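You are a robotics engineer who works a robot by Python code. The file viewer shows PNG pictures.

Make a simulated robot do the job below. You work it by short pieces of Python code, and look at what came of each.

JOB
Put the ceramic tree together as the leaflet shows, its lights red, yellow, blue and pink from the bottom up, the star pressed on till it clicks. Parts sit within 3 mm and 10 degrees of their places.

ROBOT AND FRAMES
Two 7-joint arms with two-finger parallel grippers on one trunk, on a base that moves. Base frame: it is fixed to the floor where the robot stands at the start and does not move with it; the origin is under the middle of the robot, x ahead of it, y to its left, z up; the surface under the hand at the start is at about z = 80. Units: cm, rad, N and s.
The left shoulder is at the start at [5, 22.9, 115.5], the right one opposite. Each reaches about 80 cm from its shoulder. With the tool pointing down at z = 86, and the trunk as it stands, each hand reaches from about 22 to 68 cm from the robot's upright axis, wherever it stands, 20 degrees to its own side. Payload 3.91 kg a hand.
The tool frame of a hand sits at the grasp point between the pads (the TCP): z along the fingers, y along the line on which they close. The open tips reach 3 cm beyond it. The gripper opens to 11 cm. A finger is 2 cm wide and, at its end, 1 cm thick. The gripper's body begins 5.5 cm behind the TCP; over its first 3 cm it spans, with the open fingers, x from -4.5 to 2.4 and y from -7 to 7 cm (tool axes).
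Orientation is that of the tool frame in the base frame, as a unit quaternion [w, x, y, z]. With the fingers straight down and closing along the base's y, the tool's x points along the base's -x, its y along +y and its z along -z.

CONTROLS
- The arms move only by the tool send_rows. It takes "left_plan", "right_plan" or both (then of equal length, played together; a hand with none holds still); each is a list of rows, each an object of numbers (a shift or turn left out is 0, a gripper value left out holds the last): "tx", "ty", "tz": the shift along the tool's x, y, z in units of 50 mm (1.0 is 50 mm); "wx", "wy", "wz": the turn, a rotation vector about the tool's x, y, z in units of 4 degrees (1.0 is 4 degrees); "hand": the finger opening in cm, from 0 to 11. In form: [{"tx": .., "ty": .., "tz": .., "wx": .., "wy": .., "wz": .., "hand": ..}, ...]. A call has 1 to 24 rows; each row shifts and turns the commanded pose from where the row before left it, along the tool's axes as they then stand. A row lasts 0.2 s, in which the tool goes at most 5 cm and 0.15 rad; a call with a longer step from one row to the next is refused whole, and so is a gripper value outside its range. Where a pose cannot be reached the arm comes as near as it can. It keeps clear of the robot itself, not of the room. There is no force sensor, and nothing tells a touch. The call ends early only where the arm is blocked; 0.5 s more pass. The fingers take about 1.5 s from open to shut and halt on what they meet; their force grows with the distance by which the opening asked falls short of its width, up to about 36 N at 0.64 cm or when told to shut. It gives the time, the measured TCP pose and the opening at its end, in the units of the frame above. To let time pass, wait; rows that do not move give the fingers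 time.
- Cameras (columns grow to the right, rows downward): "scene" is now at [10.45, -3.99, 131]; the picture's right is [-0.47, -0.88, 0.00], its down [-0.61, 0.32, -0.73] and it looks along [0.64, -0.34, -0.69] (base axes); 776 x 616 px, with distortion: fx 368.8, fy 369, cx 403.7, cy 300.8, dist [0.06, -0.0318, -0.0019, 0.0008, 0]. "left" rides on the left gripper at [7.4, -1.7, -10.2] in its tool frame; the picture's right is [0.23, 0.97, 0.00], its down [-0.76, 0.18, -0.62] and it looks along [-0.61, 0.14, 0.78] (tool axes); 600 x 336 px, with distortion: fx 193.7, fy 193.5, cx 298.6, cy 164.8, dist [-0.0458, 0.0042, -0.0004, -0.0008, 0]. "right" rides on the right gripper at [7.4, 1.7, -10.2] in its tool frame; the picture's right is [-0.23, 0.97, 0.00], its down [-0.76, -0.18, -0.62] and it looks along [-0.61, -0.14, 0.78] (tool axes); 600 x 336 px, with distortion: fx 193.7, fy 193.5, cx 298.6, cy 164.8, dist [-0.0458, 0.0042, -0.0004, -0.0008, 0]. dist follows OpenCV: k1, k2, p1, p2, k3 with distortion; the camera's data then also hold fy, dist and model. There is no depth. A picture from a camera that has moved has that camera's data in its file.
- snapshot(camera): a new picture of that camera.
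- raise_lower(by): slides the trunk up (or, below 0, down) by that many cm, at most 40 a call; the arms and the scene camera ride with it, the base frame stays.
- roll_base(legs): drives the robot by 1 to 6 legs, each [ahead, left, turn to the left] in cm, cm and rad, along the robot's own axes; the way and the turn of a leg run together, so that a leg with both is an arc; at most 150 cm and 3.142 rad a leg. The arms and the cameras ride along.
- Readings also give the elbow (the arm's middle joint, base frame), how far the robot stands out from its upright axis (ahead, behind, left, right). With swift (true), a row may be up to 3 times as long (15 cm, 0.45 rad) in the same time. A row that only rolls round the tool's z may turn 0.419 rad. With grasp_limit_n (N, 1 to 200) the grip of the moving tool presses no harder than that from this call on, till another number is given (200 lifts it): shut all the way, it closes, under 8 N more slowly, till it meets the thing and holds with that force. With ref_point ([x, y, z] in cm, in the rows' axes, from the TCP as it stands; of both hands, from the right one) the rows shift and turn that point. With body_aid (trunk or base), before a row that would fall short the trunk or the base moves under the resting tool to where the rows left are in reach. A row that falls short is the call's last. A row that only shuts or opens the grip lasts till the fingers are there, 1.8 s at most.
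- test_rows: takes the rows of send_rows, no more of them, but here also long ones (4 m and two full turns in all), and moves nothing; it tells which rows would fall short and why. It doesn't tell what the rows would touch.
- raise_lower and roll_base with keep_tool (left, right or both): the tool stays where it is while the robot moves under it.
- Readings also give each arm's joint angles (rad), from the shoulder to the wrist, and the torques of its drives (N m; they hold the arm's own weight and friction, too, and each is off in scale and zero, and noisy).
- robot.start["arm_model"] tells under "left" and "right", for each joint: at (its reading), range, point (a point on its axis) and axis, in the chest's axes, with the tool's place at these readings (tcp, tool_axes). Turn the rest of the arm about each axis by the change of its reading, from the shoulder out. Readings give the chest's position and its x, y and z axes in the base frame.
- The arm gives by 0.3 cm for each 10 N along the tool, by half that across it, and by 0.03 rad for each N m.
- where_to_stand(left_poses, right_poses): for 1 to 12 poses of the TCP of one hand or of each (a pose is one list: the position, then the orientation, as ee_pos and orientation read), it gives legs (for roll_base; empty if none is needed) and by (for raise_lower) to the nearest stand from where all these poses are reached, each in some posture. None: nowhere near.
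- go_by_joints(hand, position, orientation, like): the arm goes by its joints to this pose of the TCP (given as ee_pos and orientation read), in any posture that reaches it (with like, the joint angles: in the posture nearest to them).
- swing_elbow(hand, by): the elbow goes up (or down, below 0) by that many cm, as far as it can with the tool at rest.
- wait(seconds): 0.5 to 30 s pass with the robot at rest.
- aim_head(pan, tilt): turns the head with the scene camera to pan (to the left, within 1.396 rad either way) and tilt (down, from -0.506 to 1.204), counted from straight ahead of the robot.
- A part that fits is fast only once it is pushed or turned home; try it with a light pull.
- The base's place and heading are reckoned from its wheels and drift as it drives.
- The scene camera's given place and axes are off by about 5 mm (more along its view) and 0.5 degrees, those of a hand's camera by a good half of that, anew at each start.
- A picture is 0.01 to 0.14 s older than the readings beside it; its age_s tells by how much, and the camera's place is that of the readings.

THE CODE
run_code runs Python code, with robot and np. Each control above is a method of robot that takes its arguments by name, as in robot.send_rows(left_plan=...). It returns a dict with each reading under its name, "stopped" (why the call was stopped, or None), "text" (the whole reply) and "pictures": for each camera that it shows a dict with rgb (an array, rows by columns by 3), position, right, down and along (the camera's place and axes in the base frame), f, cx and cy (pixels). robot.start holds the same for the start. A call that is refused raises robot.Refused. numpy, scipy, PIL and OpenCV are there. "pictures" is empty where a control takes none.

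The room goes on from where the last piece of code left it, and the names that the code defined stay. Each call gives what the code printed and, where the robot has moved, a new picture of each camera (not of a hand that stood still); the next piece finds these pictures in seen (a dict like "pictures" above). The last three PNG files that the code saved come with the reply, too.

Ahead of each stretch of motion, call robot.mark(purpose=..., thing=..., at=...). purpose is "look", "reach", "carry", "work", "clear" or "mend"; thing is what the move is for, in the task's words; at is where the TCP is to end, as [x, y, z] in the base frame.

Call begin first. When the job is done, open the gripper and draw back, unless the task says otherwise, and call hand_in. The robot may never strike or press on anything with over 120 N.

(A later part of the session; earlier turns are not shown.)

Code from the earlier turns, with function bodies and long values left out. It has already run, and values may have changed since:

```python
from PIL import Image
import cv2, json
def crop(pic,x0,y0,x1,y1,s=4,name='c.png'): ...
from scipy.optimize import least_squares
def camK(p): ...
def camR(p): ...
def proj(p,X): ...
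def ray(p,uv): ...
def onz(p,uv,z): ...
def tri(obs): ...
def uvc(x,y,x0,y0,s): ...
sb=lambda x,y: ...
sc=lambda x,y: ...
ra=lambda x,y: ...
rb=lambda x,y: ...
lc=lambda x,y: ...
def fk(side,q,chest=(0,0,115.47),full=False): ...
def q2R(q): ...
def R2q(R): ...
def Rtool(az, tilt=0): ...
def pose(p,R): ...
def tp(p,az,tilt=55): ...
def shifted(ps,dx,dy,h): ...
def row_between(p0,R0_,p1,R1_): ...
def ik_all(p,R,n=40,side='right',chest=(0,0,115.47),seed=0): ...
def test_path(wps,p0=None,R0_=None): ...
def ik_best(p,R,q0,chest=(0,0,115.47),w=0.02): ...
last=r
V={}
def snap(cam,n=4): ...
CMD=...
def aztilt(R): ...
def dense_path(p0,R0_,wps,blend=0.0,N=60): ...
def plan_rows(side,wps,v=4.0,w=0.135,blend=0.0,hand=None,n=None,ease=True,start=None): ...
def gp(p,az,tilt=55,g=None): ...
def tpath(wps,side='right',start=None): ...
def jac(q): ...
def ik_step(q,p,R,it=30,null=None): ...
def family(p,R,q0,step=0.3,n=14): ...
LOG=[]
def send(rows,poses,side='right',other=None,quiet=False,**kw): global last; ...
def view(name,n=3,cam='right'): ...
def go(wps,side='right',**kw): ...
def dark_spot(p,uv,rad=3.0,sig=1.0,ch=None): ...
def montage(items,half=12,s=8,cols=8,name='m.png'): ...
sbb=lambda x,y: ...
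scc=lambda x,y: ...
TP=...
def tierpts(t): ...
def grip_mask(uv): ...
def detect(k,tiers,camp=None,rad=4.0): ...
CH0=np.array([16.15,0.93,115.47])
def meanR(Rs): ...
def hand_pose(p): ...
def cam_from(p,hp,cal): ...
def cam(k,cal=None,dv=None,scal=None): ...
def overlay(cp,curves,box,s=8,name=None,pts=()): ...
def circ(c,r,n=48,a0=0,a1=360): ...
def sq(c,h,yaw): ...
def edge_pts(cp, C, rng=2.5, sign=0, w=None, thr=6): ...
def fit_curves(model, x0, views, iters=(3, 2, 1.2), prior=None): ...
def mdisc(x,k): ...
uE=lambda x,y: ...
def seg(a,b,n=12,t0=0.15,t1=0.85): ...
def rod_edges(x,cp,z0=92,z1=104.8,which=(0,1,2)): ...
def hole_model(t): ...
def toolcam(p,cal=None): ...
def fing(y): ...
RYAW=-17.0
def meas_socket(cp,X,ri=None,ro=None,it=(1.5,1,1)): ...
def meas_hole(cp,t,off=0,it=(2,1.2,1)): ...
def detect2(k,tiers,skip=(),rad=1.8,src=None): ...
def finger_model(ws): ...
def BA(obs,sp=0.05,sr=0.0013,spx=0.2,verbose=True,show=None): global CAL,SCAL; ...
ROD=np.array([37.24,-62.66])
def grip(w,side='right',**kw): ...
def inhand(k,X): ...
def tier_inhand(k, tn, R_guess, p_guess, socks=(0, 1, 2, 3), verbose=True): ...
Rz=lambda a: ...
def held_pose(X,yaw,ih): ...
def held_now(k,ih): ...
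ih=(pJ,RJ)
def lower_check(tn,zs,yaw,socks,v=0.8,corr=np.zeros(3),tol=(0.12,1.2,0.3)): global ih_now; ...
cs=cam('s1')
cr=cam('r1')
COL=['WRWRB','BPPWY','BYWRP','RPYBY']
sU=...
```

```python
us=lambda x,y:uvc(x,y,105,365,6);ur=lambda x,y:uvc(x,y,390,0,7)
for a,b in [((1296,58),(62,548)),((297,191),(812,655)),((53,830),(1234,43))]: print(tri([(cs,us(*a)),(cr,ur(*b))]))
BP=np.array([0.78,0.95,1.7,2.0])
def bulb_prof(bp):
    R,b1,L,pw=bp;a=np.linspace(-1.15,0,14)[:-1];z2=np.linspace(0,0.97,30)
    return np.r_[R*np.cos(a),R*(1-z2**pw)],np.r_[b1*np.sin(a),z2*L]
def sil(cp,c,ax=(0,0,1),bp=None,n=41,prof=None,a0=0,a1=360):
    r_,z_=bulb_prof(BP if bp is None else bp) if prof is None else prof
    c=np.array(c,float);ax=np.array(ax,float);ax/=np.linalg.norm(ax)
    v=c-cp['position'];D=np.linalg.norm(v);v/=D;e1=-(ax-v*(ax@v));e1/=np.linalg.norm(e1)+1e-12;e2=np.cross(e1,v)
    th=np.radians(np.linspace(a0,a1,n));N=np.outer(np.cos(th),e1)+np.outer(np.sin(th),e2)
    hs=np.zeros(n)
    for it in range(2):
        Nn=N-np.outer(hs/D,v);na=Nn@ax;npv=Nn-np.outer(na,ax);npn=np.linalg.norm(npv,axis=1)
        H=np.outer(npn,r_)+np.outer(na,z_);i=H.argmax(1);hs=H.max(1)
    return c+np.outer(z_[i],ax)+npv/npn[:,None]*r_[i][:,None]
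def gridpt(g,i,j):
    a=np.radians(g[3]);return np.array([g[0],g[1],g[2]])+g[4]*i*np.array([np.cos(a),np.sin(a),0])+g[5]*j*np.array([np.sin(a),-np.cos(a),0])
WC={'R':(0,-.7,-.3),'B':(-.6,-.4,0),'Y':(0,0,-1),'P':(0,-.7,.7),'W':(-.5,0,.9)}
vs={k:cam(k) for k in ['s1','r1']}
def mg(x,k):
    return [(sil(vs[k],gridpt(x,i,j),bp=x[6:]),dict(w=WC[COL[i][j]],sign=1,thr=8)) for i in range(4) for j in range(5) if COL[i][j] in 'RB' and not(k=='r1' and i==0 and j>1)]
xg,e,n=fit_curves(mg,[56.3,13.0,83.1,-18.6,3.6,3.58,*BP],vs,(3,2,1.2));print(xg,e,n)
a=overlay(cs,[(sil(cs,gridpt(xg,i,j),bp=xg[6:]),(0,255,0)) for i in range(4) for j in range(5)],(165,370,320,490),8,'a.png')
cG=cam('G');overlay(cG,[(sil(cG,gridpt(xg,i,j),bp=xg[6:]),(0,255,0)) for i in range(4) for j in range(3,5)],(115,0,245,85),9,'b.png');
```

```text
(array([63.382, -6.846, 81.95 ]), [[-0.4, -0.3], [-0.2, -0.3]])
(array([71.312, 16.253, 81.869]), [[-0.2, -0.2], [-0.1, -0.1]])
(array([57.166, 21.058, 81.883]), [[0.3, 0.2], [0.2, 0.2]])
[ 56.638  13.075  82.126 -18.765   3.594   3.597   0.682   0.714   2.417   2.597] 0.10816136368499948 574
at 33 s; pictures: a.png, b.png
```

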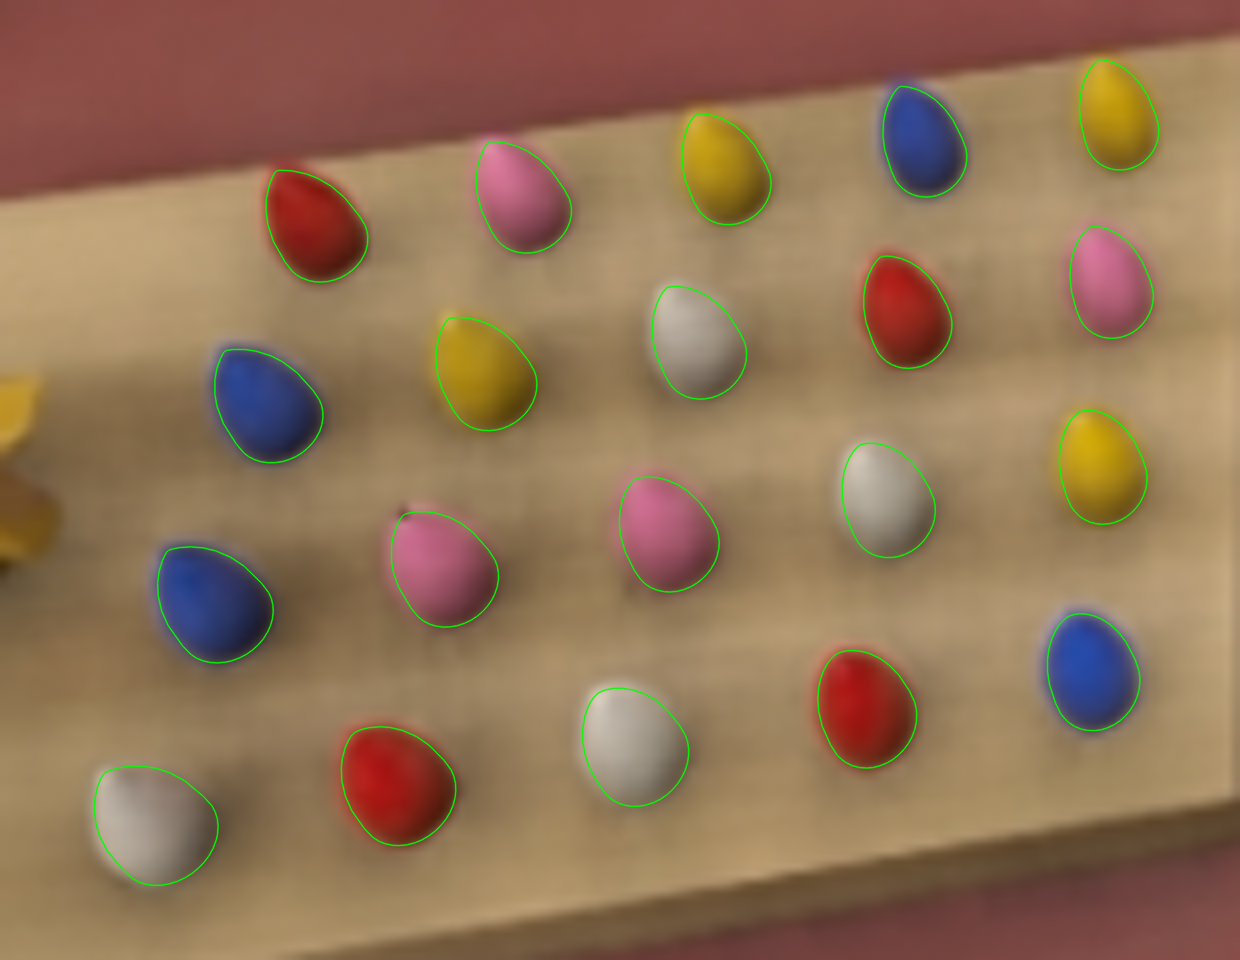

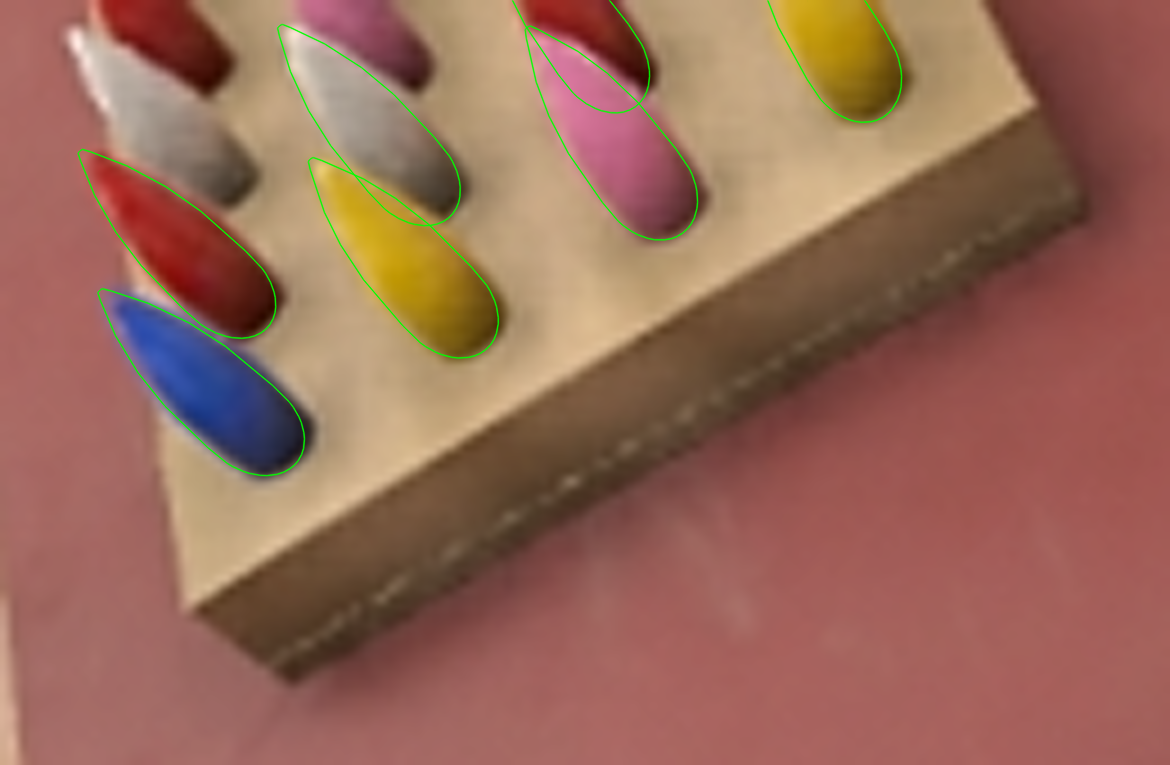

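```python
def starpts(x):
    # x: cx,cy,zc,yaw,Ro,Ri,half thickness
    a=np.radians(90+36*np.arange(11));r_=np.where(np.arange(11)%2==0,x[4],x[5]);y=np.radians(x[3])
    e=np.array([np.cos(y),np.sin(y),0]);nn=np.array([np.sin(y),-np.cos(y),0])
    Pp=np.array(x[:3])+np.outer(r_*np.cos(a),e)+np.outer(r_*np.sin(a),[0,0,1]);return Pp-nn*x[6],Pp+nn*x[6]
# near face in scene picture: top, (e=left) left arm, left foot, right foot, right arm, inner corners
ob=[(cs,0,0,us(42,399)),(cs,0,8,us(387,350)),(cs,0,4,us(200,474)),(cs,0,6,us(384,448)),(cs,0,9,us(252,372)),(cs,0,7,us(322,402))]
crop(V['s1'],105,400,180,455,16,'a.png');crop(V['l1'],295,80,355,130,16,'b.png');crop(V['r1'],505,35,570,75,16,'c.png')
```

```text
at 33 s; pictures: a.png, b.png, c.png
```

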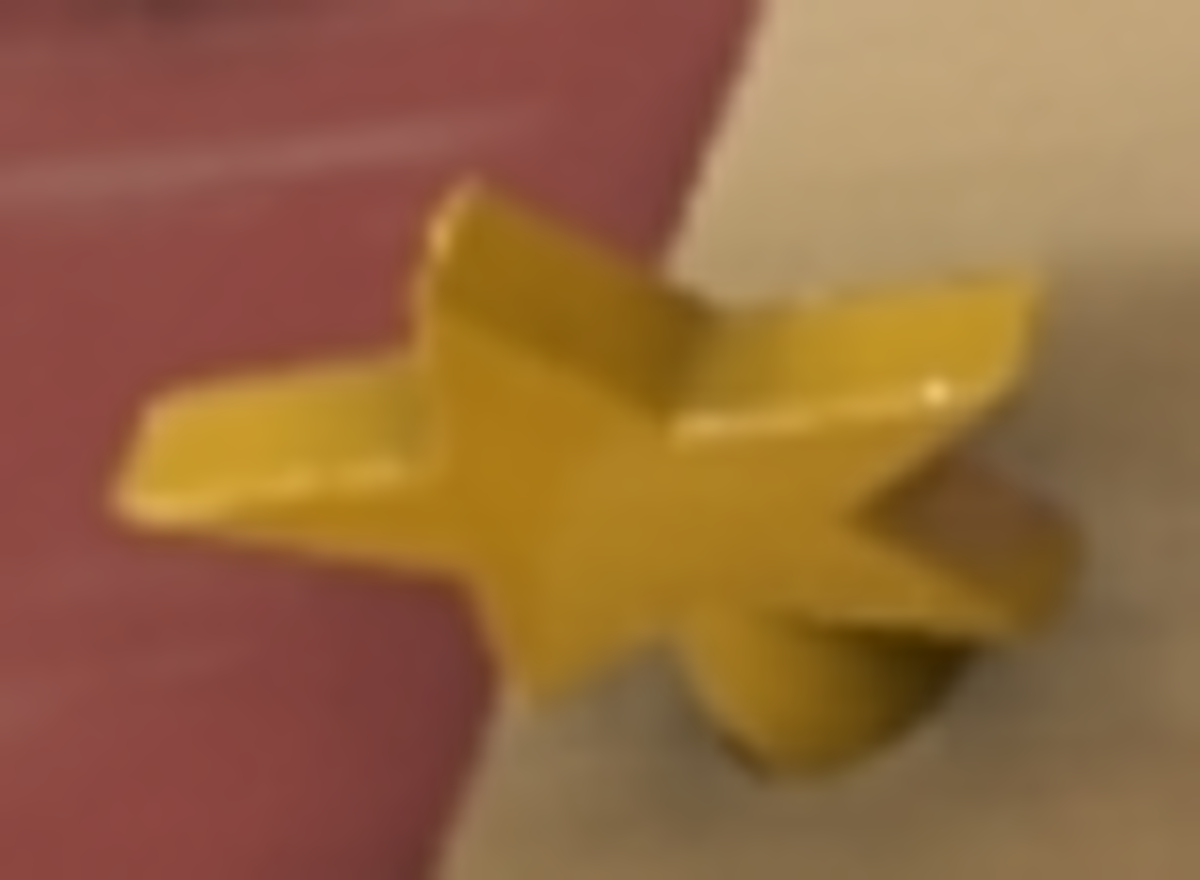

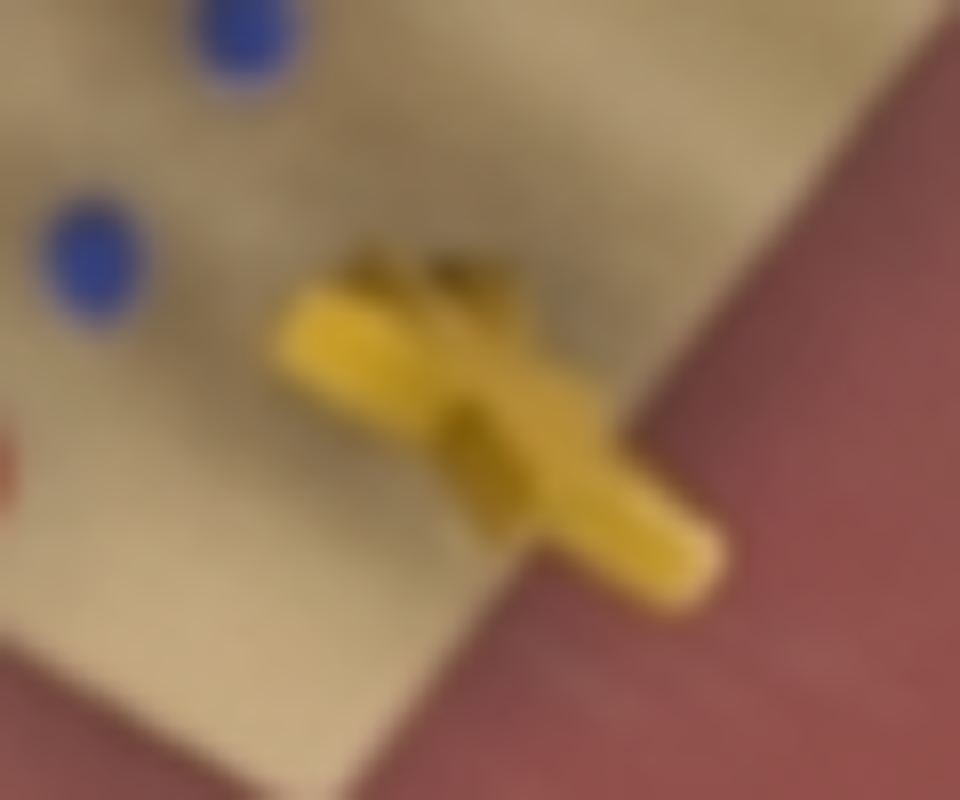

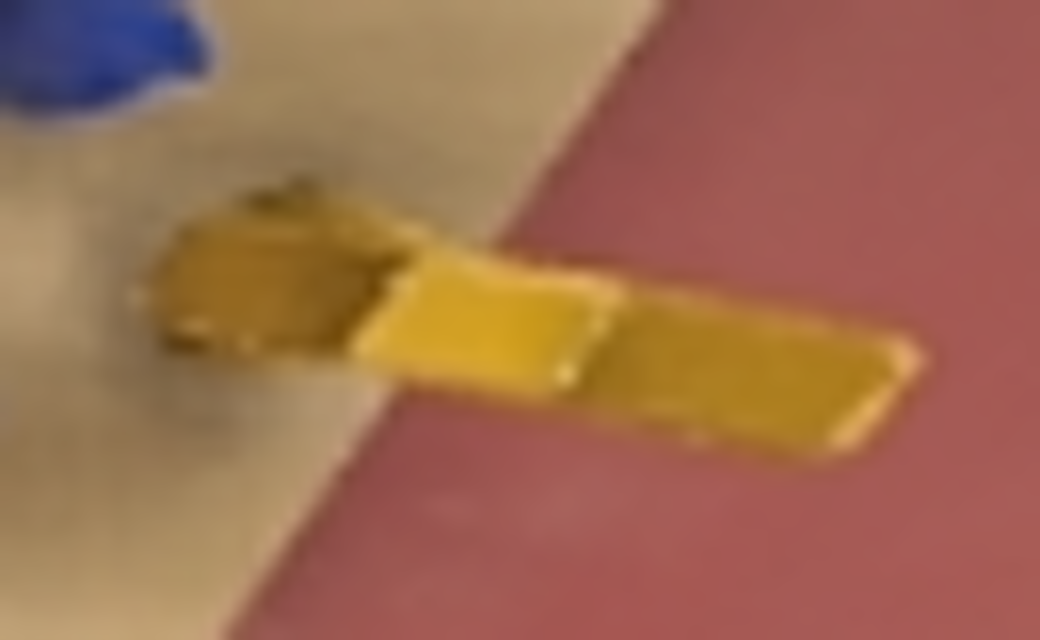

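```python
ua=lambda x,y:uvc(x,y,105,400,16);uc_=lambda x,y:uvc(x,y,505,35,16)
ob=[(cs,0,0,ua(420,295)),(cs,1,0,ua(468,175)),(cs,0,2,ua(108,510)),(cs,1,2,ua(150,400)),(cs,0,8,ua(1015,380)),(cs,1,8,ua(1045,270)),(cs,0,4,ua(532,710)),(cs,0,6,ua(1045,640)),(cs,0,9,ua(668,425)),(cs,0,7,ua(845,520)),(cs,0,3,ua(468,580)),(cs,0,1,ua(440,470)),(cs,0,5,ua(665,625)),
(cr,0,0,uc_(928,352)),(cr,1,0,uc_(850,460)),(cr,0,8,uc_(425,245)),(cr,1,8,uc_(345,360))]
r=least_squares(lambda x:np.concatenate([proj(c,starpts(x)[f][i])[0]-u for c,f,i,u in ob]),[63.5,15.5,86,71,3.8,1.6,0.6]);STAR=r.x;print(STAR,np.abs(r.fun).max())
print('grid mid-left',gridpt(xg,1.5,0))
def path_q(ps,q0):
    q=np.array(q0,float);out=[]
    for p,R in ps: q,e=ik_step(q,np.array(p),R);out.append(q)
    return out
def box_d(Pt,lo,hi):
    d=np.maximum(np.array(lo)-Pt,Pt-np.array(hi));return np.linalg.norm(np.maximum(d,0),axis=1)+np.minimum(d.max(1),0)
def seg_d(Pt,a,b):
    t=np.clip((Pt-a)@(b-a)/((b-a)@(b-a)),0,1);return np.linalg.norm(Pt-a-np.outer(t,b-a),axis=1)
def hand_clear(p,R,Pt,w,held=0):
    L=(Pt-p)@R;h=w/2
    d={'fing':min(box_d(L,[-1,s*h if s>0 else -h-1,0],[1,h+1 if s>0 else -h,2.9]).min() for s in(-1,1)),
       'fing2':min(box_d(L,[-1.1,h if s>0 else -h-1.7,-5.5],[1.1,h+1.7 if s>0 else -h,0]).min() for s in(-1,1)),
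       'body':box_d(L,[-4.5,-7,-12],[2.4,7,-5.5]).min(),'cam':box_d(L,[5.3,-0.7,-14],[11,4.6,-8.3]).min(),
       'wrist':(seg_d(L,np.array([0,0,-12.]),np.array([0,0,-19.]))-4.3).min()}
    if held: d['held']=(seg_d(L,np.array([0,0,2.]),np.array([0,0,float(held)]))-0.7).min()
    return d
def arm_clear(q,Pt):
    pts_=fk('right',q,CH0,True)[2];return min((seg_d(Pt,pts_[3],pts_[5])-4).min(),(seg_d(Pt,pts_[1],pts_[3])-6).min())
def rodpts(z0=86): return np.vstack([seg([*c,z0],[*c,105.4],40,0,1) for c in sq([*ROD,0],0.58,RYAW)[:4,:2]]+[circ([*ROD,z],0.35,7) for z in (106,106.5,107)])
def starcloud(): 
    a,b=starpts(STAR);return np.vstack([seg(P_[i],P_[i+1],6,0,1) for P_ in(a,b) for i in range(10)])
def check(ps,Pt,w,q0=None,held=0):
    m={}
    qs=path_q(ps,q0) if q0 is not None else None
    for i,(p,R) in enumerate(ps):
        d=hand_clear(np.array(p),R,Pt,w,held)
        if qs is not None: d['arm']=arm_clear(qs[i],Pt)
        for k,v in d.items():
            if k not in m or v<m[k][0]: m[k]=(round(float(v),1),i)
    return m
for (i,j) in [(0,1),(3,0),(1,0),(2,0),(1,1),(2,1),(3,1)]:
    X=gridpt(xg,i,j);X[2]=85.0
    print((i,j),COL[i][j],{az:min(round(float(v),1) for v in hand_clear(X,Rtool(az),starcloud(),2.6).values()) for az in(-109,-64,-19,26,71)})
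```

```text
[62.348 15.523 88.068 97.611 -1.654 -0.593  1.309] 24.17175302576328
grid mid-left [61.742 11.341 82.126]
(0, 1) R {-109: 2.1, -64: 1.1, -19: 1.6, 26: 3.9, 71: 3.9}
(3, 0) R {-109: 1.1, -64: 1.8, -19: 1.1, 26: 1.1, 71: 1.1}
(1, 0) B {-109: 1.1, -64: 0.0, -19: -0.6, 26: 0.8, 71: 1.1}
(2, 0) B {-109: 1.1, -64: 1.1, -19: 0.3, 26: 0.7, 71: 1.1}
(1, 1) P {-109: 2.1, -64: 1.1, -19: 1.1, 26: 2.5, 71: 3.9}
(2, 1) Y {-109: 2.1, -64: 1.8, -19: 1.1, 26: 1.1, 71: 3.9}
(3, 1) P {-109: 2.1, -64: 4.2, -19: 1.2, 26: 1.9, 71: 4.0}
at 33 s; pictures: none, as the robot has not moved
```

```python
r=least_squares(lambda x:np.concatenate([proj(c,starpts(x)[f][10-i])[0]-u for c,f,i,u in ob]),[63.5,15.5,86,71,3.8,1.6,0.6]);STAR=r.x;print(STAR,np.abs(r.fun).max())
for (i,j) in [(0,1),(3,0),(1,0),(2,0),(1,1),(2,1),(3,1)]:
    X=gridpt(xg,i,j);X[2]=85.0
    print((i,j),COL[i][j],{az:min(round(float(v),1) for v in hand_clear(X,Rtool(az),starcloud(),2.6).values()) for az in(-109,-64,-19,26,71)})
X=gridpt(xg,0,3)
back=CMD['right'][0]+np.array([-0.87,-0.5,0])*0.5+[0,0,3]
wps=[(back,CMD['right'][1]),gp((37,-62.8,110),30,50),((50,-38,108),Rtool(25,20)),((55,-15,98),Rtool(5,3)),((X[0],X[1],90),Rtool(-19))]
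print(tpath(wps));print(last['right_joint angles'],last['right_elbow'])
X2=gridpt(xg,3,0)
print(tpath(wps+[((X2[0],X2[1],90),Rtool(-19))]))
```

```text
[63.282 16.046 85.529 71.401  3.463  1.437  0.52 ] 2.764332953961315
(0, 1) R {-109: 4.0, -64: 2.9, -19: 3.2, 26: 4.5, 71: 4.3}
(3, 0) R {-109: 1.6, -64: 2.9, -19: 1.6, 26: 1.5, 71: 2.0}
(1, 0) B {-109: 0.6, -64: -0.7, -19: 0.1, 26: 1.4, 71: 0.6}
(2, 0) B {-109: 0.5, -64: 1.5, -19: 0.2, 26: -0.8, 71: 0.5}
(1, 1) P {-109: 4.0, -64: 1.6, -19: 2.2, 26: 3.5, 71: 4.2}
(2, 1) Y {-109: 4.0, -64: 2.9, -19: 2.2, 26: 2.4, 71: 4.1}
(3, 1) P {-109: 4.0, -64: 4.7, -19: 2.2, 26: 3.0, 71: 4.6}
every row is in reach
[1.501, 2.131, -2.007, 1.312, -0.323, 1.161, -1.871] [6.37, -49.38, 115.82]
every row is in reach
at 33 s; pictures: scene
```

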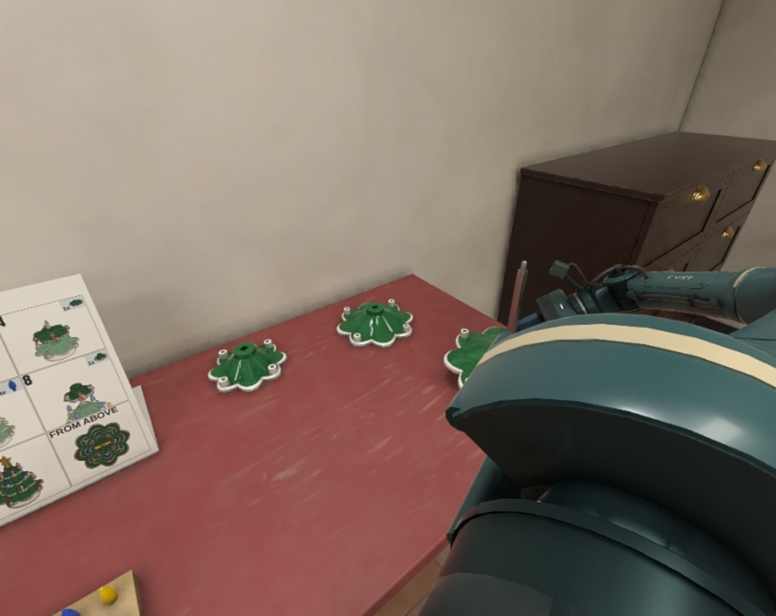

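```python
robot.mark(purpose="clear",thing="largest tier",at=list(map(float,gp((37,-62.8,110),30,50)[0])))
grip(5.6);view('K',3)
pn,Rn,mm=tier_inhand('K','T1',ih[1],ih[0],(0,1));print('tier now',held_now('K',(pn,Rn)))
X=gridpt(xg,0,3)
wps=[(CMD['right'][0]+[-0.4,-0.2,3],CMD['right'][1]),gp((37,-62.8,111.5),30,48),((48,-42,110),Rtool(25,22)),((54,-15,97),Rtool(0,4)),((X[0],X[1],90),Rtool(-19))]
rows,ps=plan_rows('right',wps,blend=3,v=4.3,hand=5.6)
for i,rw in enumerate(rows):
    if ps[i][0][1]>-50: rw['hand']=2.8
print(len(rows),check(ps,rodpts(91),5.6,last['right_joint angles']))
```

```text
t 33.8 p [ 35.78 -63.49  91.68] dp [ 0.13 -0.03  0.26] dr [ 0.001 -0.     0.004] w 5.59 q [ 1.5   2.13 -2.01  1.31 -0.32  1.16 -1.87] el [  6. -49. 116.] ch [16.28, 0.98, 115.64]
K in hand [-0.205 -0.001  2.297] d [ 0.007 -0.005 -0.031] rot deg [ 0.3   -0.436 -0.09 ] 0.09 77
tier now (array([ 37.264, -62.653,  90.095]), np.float64(-16.942492636786206), array([-0.566, -0.189]))
24 {'fing': (1.9, 0), 'fing2': (2.4, 2), 'body': (4.4, 1), 'cam': (2.2, 0), 'wrist': (6.7, 1), 'arm': (12.8, 0)}
at 34 s; pictures: scene, right
```

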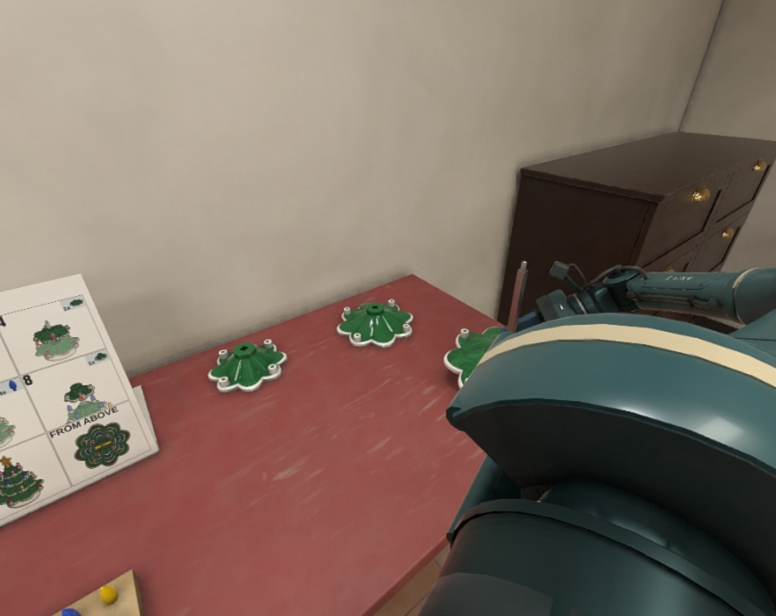

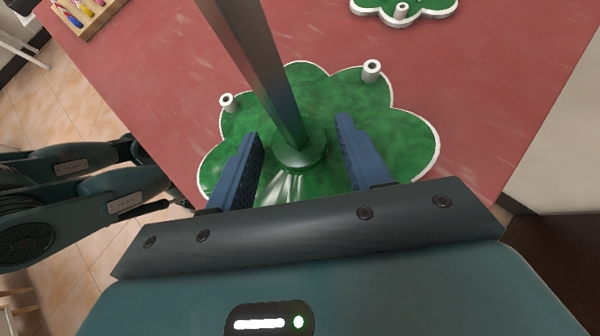

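```python
robot.mark(purpose="reach",thing="red light",at=[float(X[0]),float(X[1]),85.0])
send(rows,ps);view('L',3);cL=cam('L')
overlay(cL,[(sil(cL,gridpt(xg,i,j),bp=xg[6:]),(0,255,0)) for i in range(4) for j in range(5)],(140,0,440,200),4,'a.png');
```

```text
t 40.7 p [52.96  2.86 90.02] dp [-0.21  0.    0.02] dr [-0.002  0.002  0.004] w 2.76 q [ 1.34  0.23 -1.53  1.81 -1.79  1.61  1.9 ] el [ 51. -27. 108.] ch [16.24, 0.99, 115.25]
at 41 s; pictures: scene, right, a.png
```

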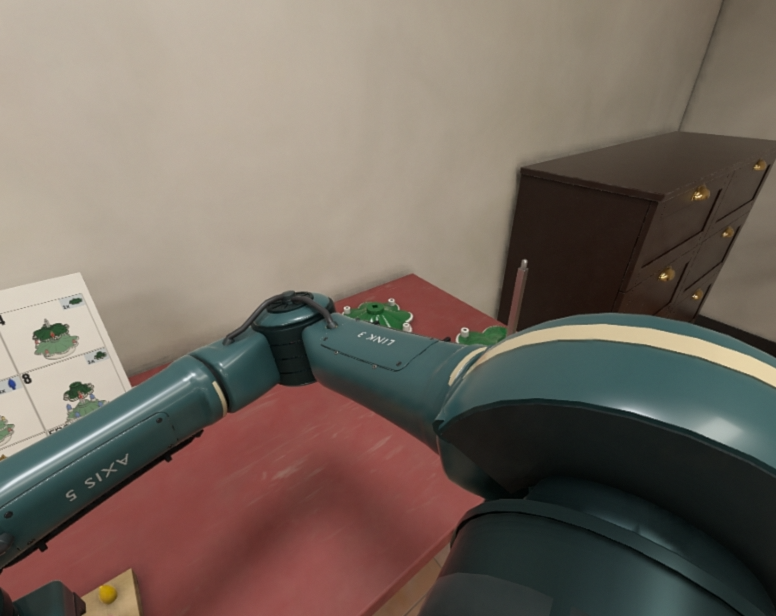

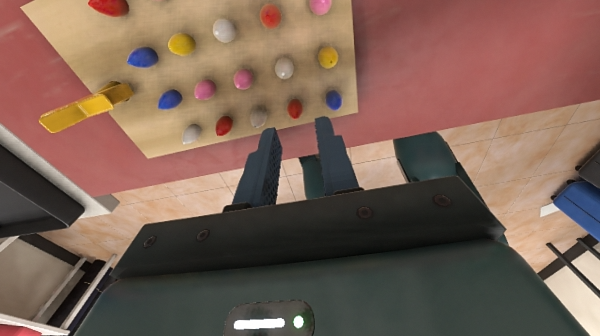

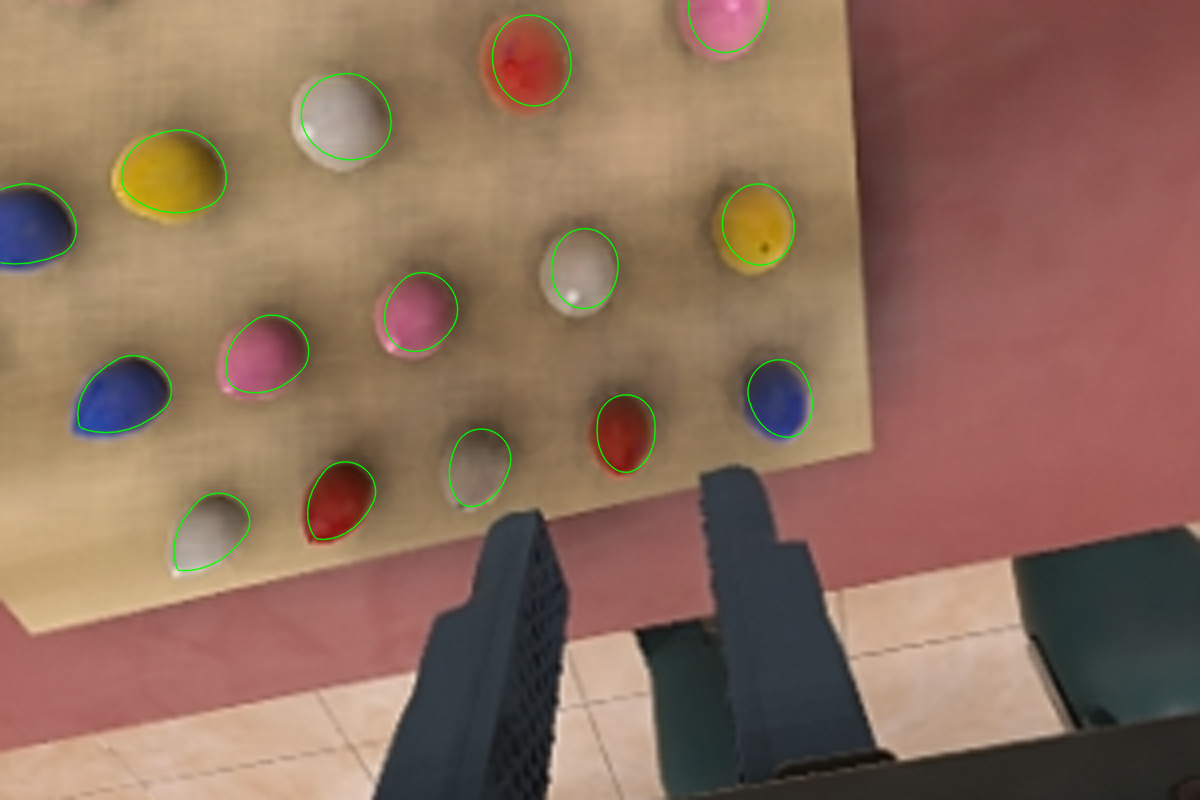

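```python
def bulb_prof(bp):
    R,zw,r0,H,pw=bp;t=np.linspace(0,1,16)[:-1];u=np.linspace(0,0.985,40)
    return np.r_[R-(R-r0)*(1-t)**2,R*(1-u**pw)],np.r_[zw*t,zw+u*(H-zw)]
vs={k:cam(k) for k in ['L','G','F','s1','r1']};kk=list(vs)
sel={'L':[(i,j) for i in range(3) for j in range(5) if COL[i][j]!='W'],'G':[(0,4),(1,4),(2,4),(0,3)],'F':[(0,4),(1,4),(2,4),(3,4)],'s1':[(i,j) for i in range(4) for j in range(5) if COL[i][j] in 'RB'],'r1':[(i,j) for i in range(1,4) for j in range(5) if COL[i][j] in 'RB']}
def mg(x,k):
    n=kk.index(k);d=np.r_[x[11+2*n:13+2*n],0]
    return [(sil(vs[k],gridpt(x,i,j)+d,bp=x[6:11],n=31),dict(thr=6)) for i,j in sel[k]]
x0=np.r_[56.6,13.1,81.85,-18.76,3.6,3.6,0.75,0.75,0.5,2.7,2.2,np.zeros(10)]
xg2,e,n=fit_curves(mg,x0,vs,(3,2,1.2),prior=np.r_[1,1,0.05,5,1,1,1,1,1,1,3,np.full(10,0.03)]);print(xg2,e,n)
BP=xg2[6:11];GR=xg2[:6]
overlay(cL,[(c,(0,255,0)) for c,_ in mg(xg2,'L')],(120,0,360,150),6,'a.png');overlay(vs['G'],[(c,(0,255,0)) for c,_ in mg(xg2,'G')],(115,0,215,65),11,'b.png');
```

```text
code44:4: RuntimeWarning: divide by zero encountered in power
  return np.r_[R-(R-r0)*(1-t)**2,R*(1-u**pw)],np.r_[zw*t,zw+u*(H-zw)]
[ 56.676  13.118  81.7   -18.753   3.6     3.607   0.702   0.616   0.636   2.767   2.114  -0.038   0.156   0.033  -0.098  -0.004  -0.007   0.034  -0.006
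  -0.018   0.05 ] 0.1309728515842617 951
at 41 s; pictures: a.png, b.png
```

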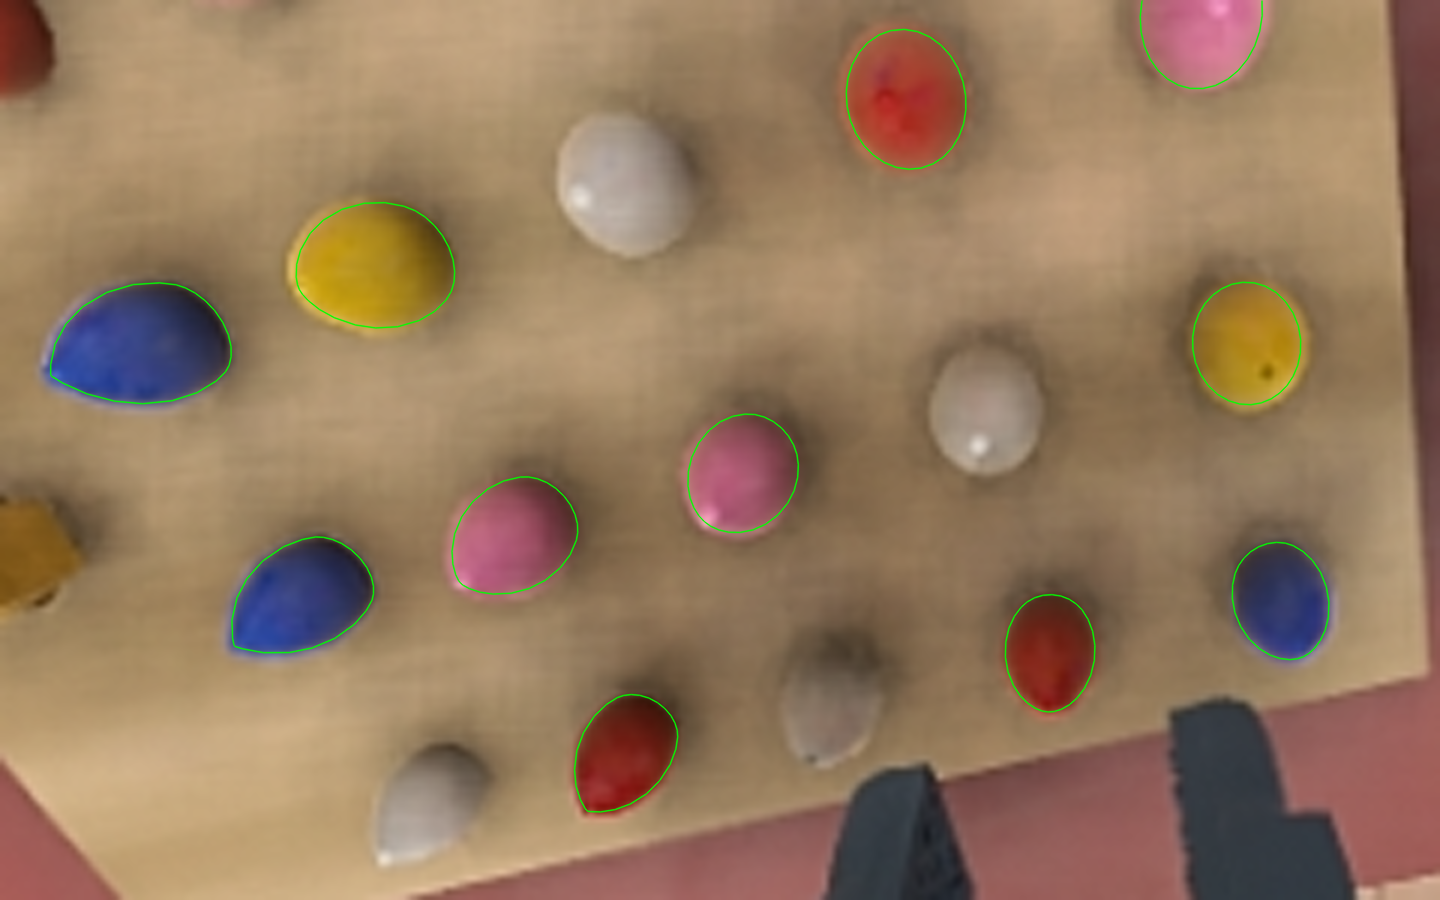

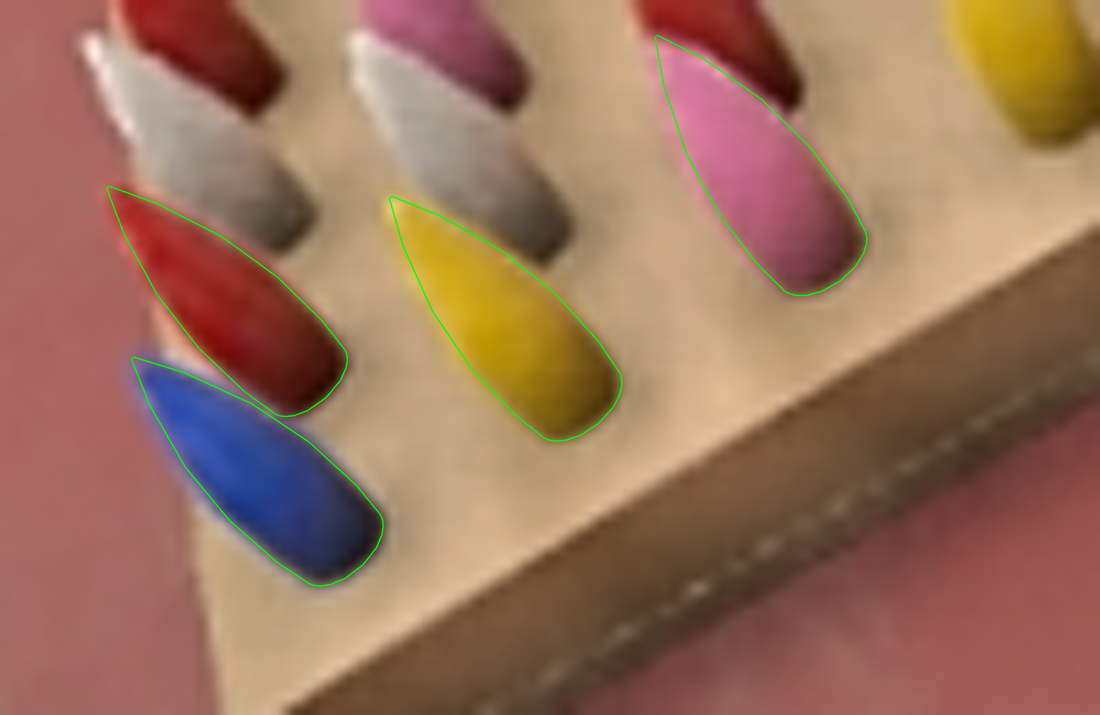

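```python
ZB=81.75;GZ=3.07
def meas_bulb(k,X,others=()):
    cp=dict(cam(k),mask=False)
    x,e,n=fit_curves(lambda x,_:[(sil(cp,np.array(X)+[x[0],x[1],0],n=41),dict(thr=5))]+[(sil(cp,np.array(o)+[x[0],x[1],0],n=31),dict(thr=5)) for o in others],[0,0],{'v':cp},(4,2,1.2))
    return np.array(X)+[x[0],x[1],0],e,n
X=gridpt(GR,0,3);Xm,e,n=meas_bulb('L',X);print(X,Xm,e,n)
print('pose-cmd',V['L']['hp'][0]-CMD['right'][0])
OFF=np.array([0.0,0.0,0.05])
go([(np.array([Xm[0],Xm[1],87.5])-OFF+[0.1,0,0],Rtool(-19)),(np.array([Xm[0],Xm[1],ZB+GZ])-OFF+[0.1,0,0],Rtool(-19))],v=1.5,hand=2.6);view('M',2)
Xn,e,n=meas_bulb('M',X);print(Xn,e,n,inhand('M',Xn))
cM=cam('M');overlay(cM,[(sil(cM,Xn),(0,255,0))],(250,90,350,180),9,'a.png');
```

```text
[53.197  2.871 81.7  ] [53.162  3.014 81.7  ] 0.19291621629436992 41
pose-cmd [-0.171 -0.01   0.111]
t 42.1 p [53.15  2.88 84.78] dp [-0.11 -0.13  0.01] dr [-0.002  0.002  0.004] w 2.59 q [ 1.27  0.22 -1.62  1.75 -1.88  1.51  1.87] el [ 50. -27. 106.] ch [16.17, 1.11, 115.55]
[53.112  3.003 81.7  ] 0.5743716204783642 39 [-0.018 -0.098  3.161]
at 42 s; pictures: scene, right, a.png
```

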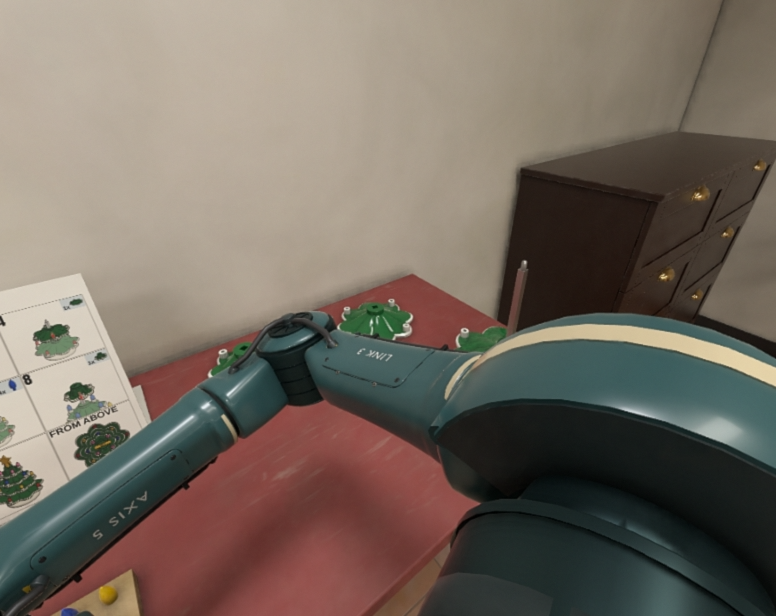

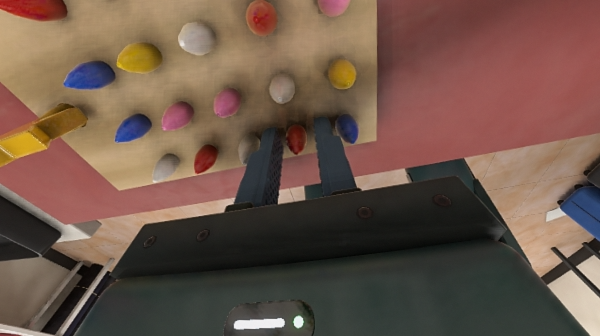

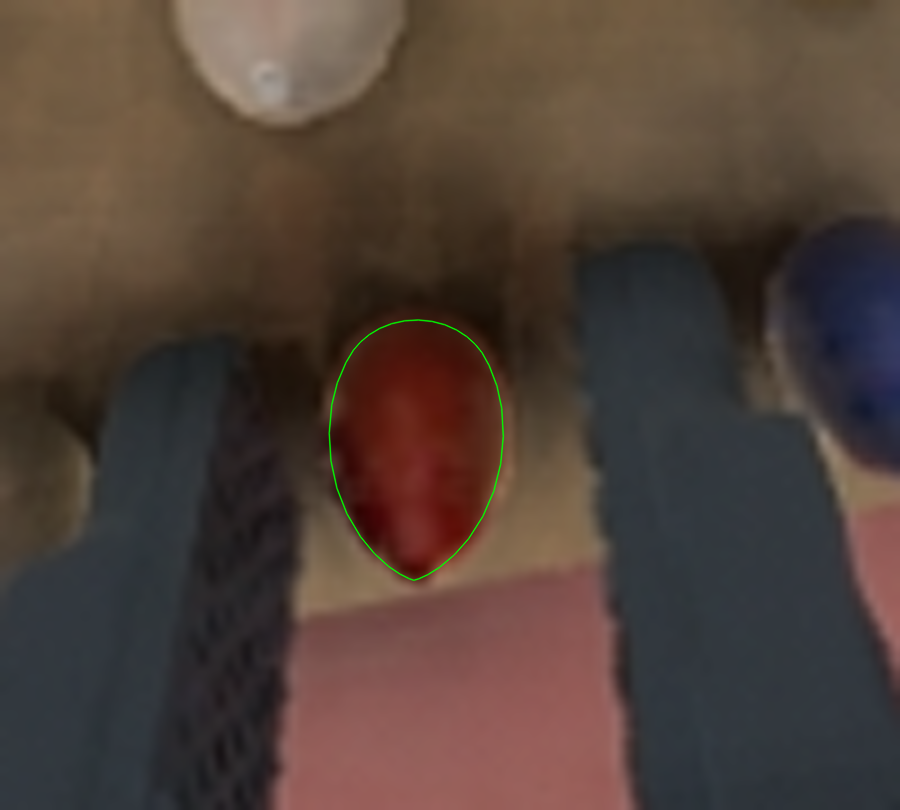

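```python
grip(0,grasp_limit_n=20);view('N',3)
robot.mark(purpose="carry",thing="red light",at=[40.3,-52.7,90.4])
go([(CMD['right'][0]+[0,0,5.5],CMD['right'][1])],v=1.4);view('O',4)
def tiles(ks,box=(270,95,325,170),s=8,name='a.png',gam=0.7):
    x0,y0,x1,y1=box;T_=[cv2.resize((255*(V[k]['rgb'][y0:y1,x0:x1]/255.)**gam).astype(np.uint8),None,fx=s,fy=s,interpolation=cv2.INTER_CUBIC) for k in ks]
    Image.fromarray(np.hstack(T_)).save(name)
tiles(['M','N','O'])
```

```text
t 43.0 p [53.18  2.87 84.76] dp [-0.08 -0.14 -0.01] dr [0.    0.    0.006] w 1.34 q [ 1.27  0.22 -1.62  1.75 -1.88  1.51  1.87] el [ 50. -27. 106.] ch [16.17, 1.1, 115.55]
t 44.7 p [53.2   2.9  90.53] dp [-0.06 -0.11  0.26] dr [-0.002  0.002  0.002] w 1.35 q [ 1.35  0.23 -1.54  1.8  -1.78  1.6   1.9 ] el [ 51. -27. 109.] ch [16.18, 1.1, 115.55]
at 45 s; pictures: scene, right, a.png
```

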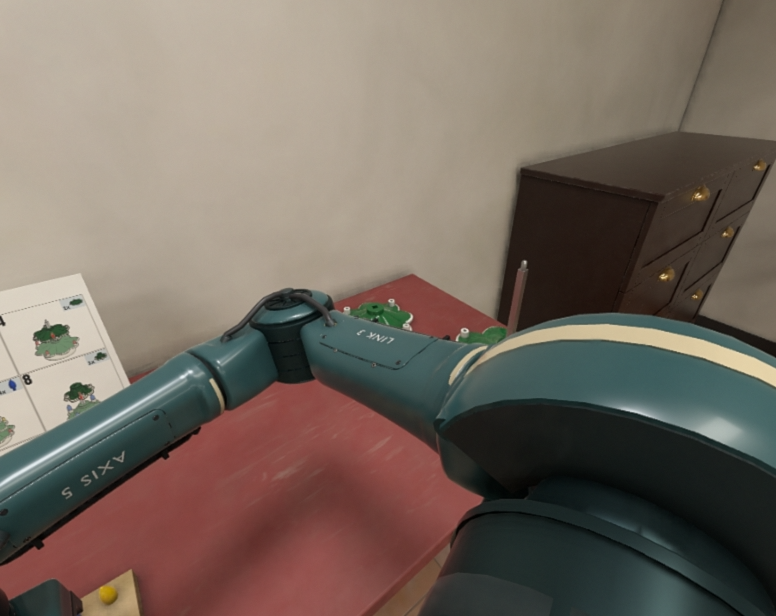

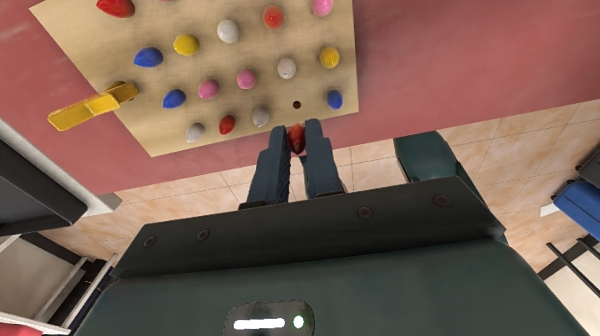

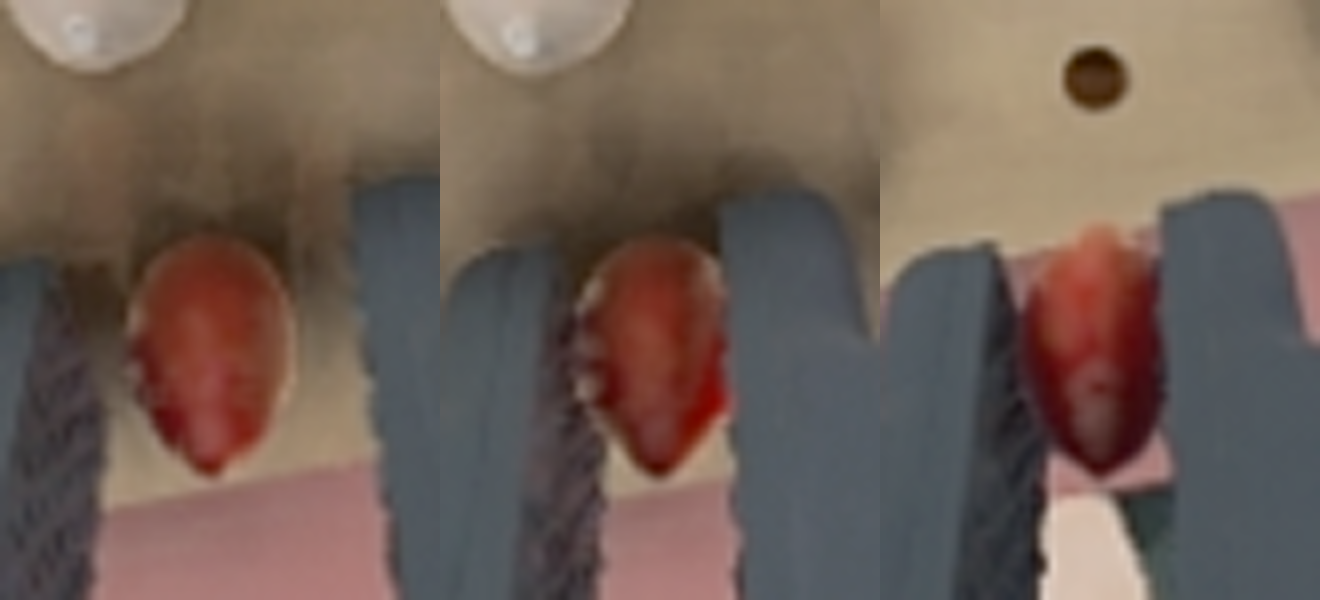

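```python
def meas_ring(k,X,r0,it=(4,2,1.2),ro=None,oa=100):
    cp=dict(cam(k),mask=False);az=np.degrees(np.arctan2(X[1]-cp['position'][1],X[0]-cp['position'][0]))
    def m(x,_):
        return [(circ([x[0],x[1],X[2]],x[2],33),dict(w=(.33,.33,.33),sign=-1,thr=8))]
    x,e,n=fit_curves(m,[X[0],X[1],r0],{'v':cp},it);return np.array([x[0],x[1],X[2]]),x[2],e,n
h,rr,e,n=meas_ring('O',[Xn[0],Xn[1],ZB],0.36);print('tray hole',h,rr,e,n,inhand('O',h))
def bulb_inhand(k,g=(0,0,3.12),bp=None):
    cp=dict(toolcam(V[k]),mask=False)
    m=lambda x,_:[(sil(cp,x[:3],(x[3],x[4],-1),bp=bp,n=61,a0=-180,a1=180),dict(thr=3))]
    x,e,n=fit_curves(m,[*g,0,0],{'v':cp},(2,1.5,1),prior=[0.2,0.1,0.05,0.06,0.03]);return x,e,n,m(x,0)[0][0]
BP=np.array([0.74,0.7,0.63,2.8,2.1])
T_=[]
for k in 'MNO':
    x,e,n,c=bulb_inhand(k);print(k,x,e,n);T_.append(overlay(toolcam(V[k]),[(c,(0,255,0))],(275,110,320,165),10))
Image.fromarray(np.hstack(T_)).save('a.png')
TP['T1p']=np.array([37.25,-62.65,90.12,10.43,87.3,-17.0])
SK=tierpts(TP['T1p'])[1:];print(SK)
S=SK[1];wps=[((50,-12,95),Rtool(-5)),((42,-44,95),Rtool(42)),((S[0],S[1],94.5),Rtool(45)),((S[0],S[1],S[2]+6.0),Rtool(45))]
rows,ps=plan_rows('right',wps,blend=3,v=4.3);print(len(rows),check(ps+[(S+[0,0,3.1],Rtool(45))],rodpts(91),2.2,last['right_joint angles'],4.3),tpath(wps+[(S+[0,0,3],Rtool(45))]))
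print(path_q(ps,last['right_joint angles'])[-1])
```

```text
tray hole [53.134  2.976 81.75 ] 0.3994834286472173 0.09457149543602193 33 [ 0.005 -0.092  8.761]
M [ 0.109 -0.055  3.119 -0.032 -0.011] 0.13654453161373925 64
N [ 0.057 -0.038  3.147 -0.029 -0.008] 0.17240148108555722 63
O [ 0.053 -0.03   3.129 -0.03   0.013] 0.16880583030804447 50
[[ 47.224 -65.699  87.3  ]
 [ 40.299 -52.676  87.3  ]
 [ 27.276 -59.601  87.3  ]
 [ 34.201 -72.624  87.3  ]]
16 {'fing': (8.0, 15), 'fing2': (7.7, 15), 'body': (3.9, 15), 'cam': (13.7, 15), 'wrist': (5.6, 16), 'held': (9.2, 15), 'arm': (6.2, 16)} every row is in reach
[ 1.358  1.984 -1.541  1.999 -1.562  1.386 -0.769]
at 45 s; pictures: scene, a.png
```

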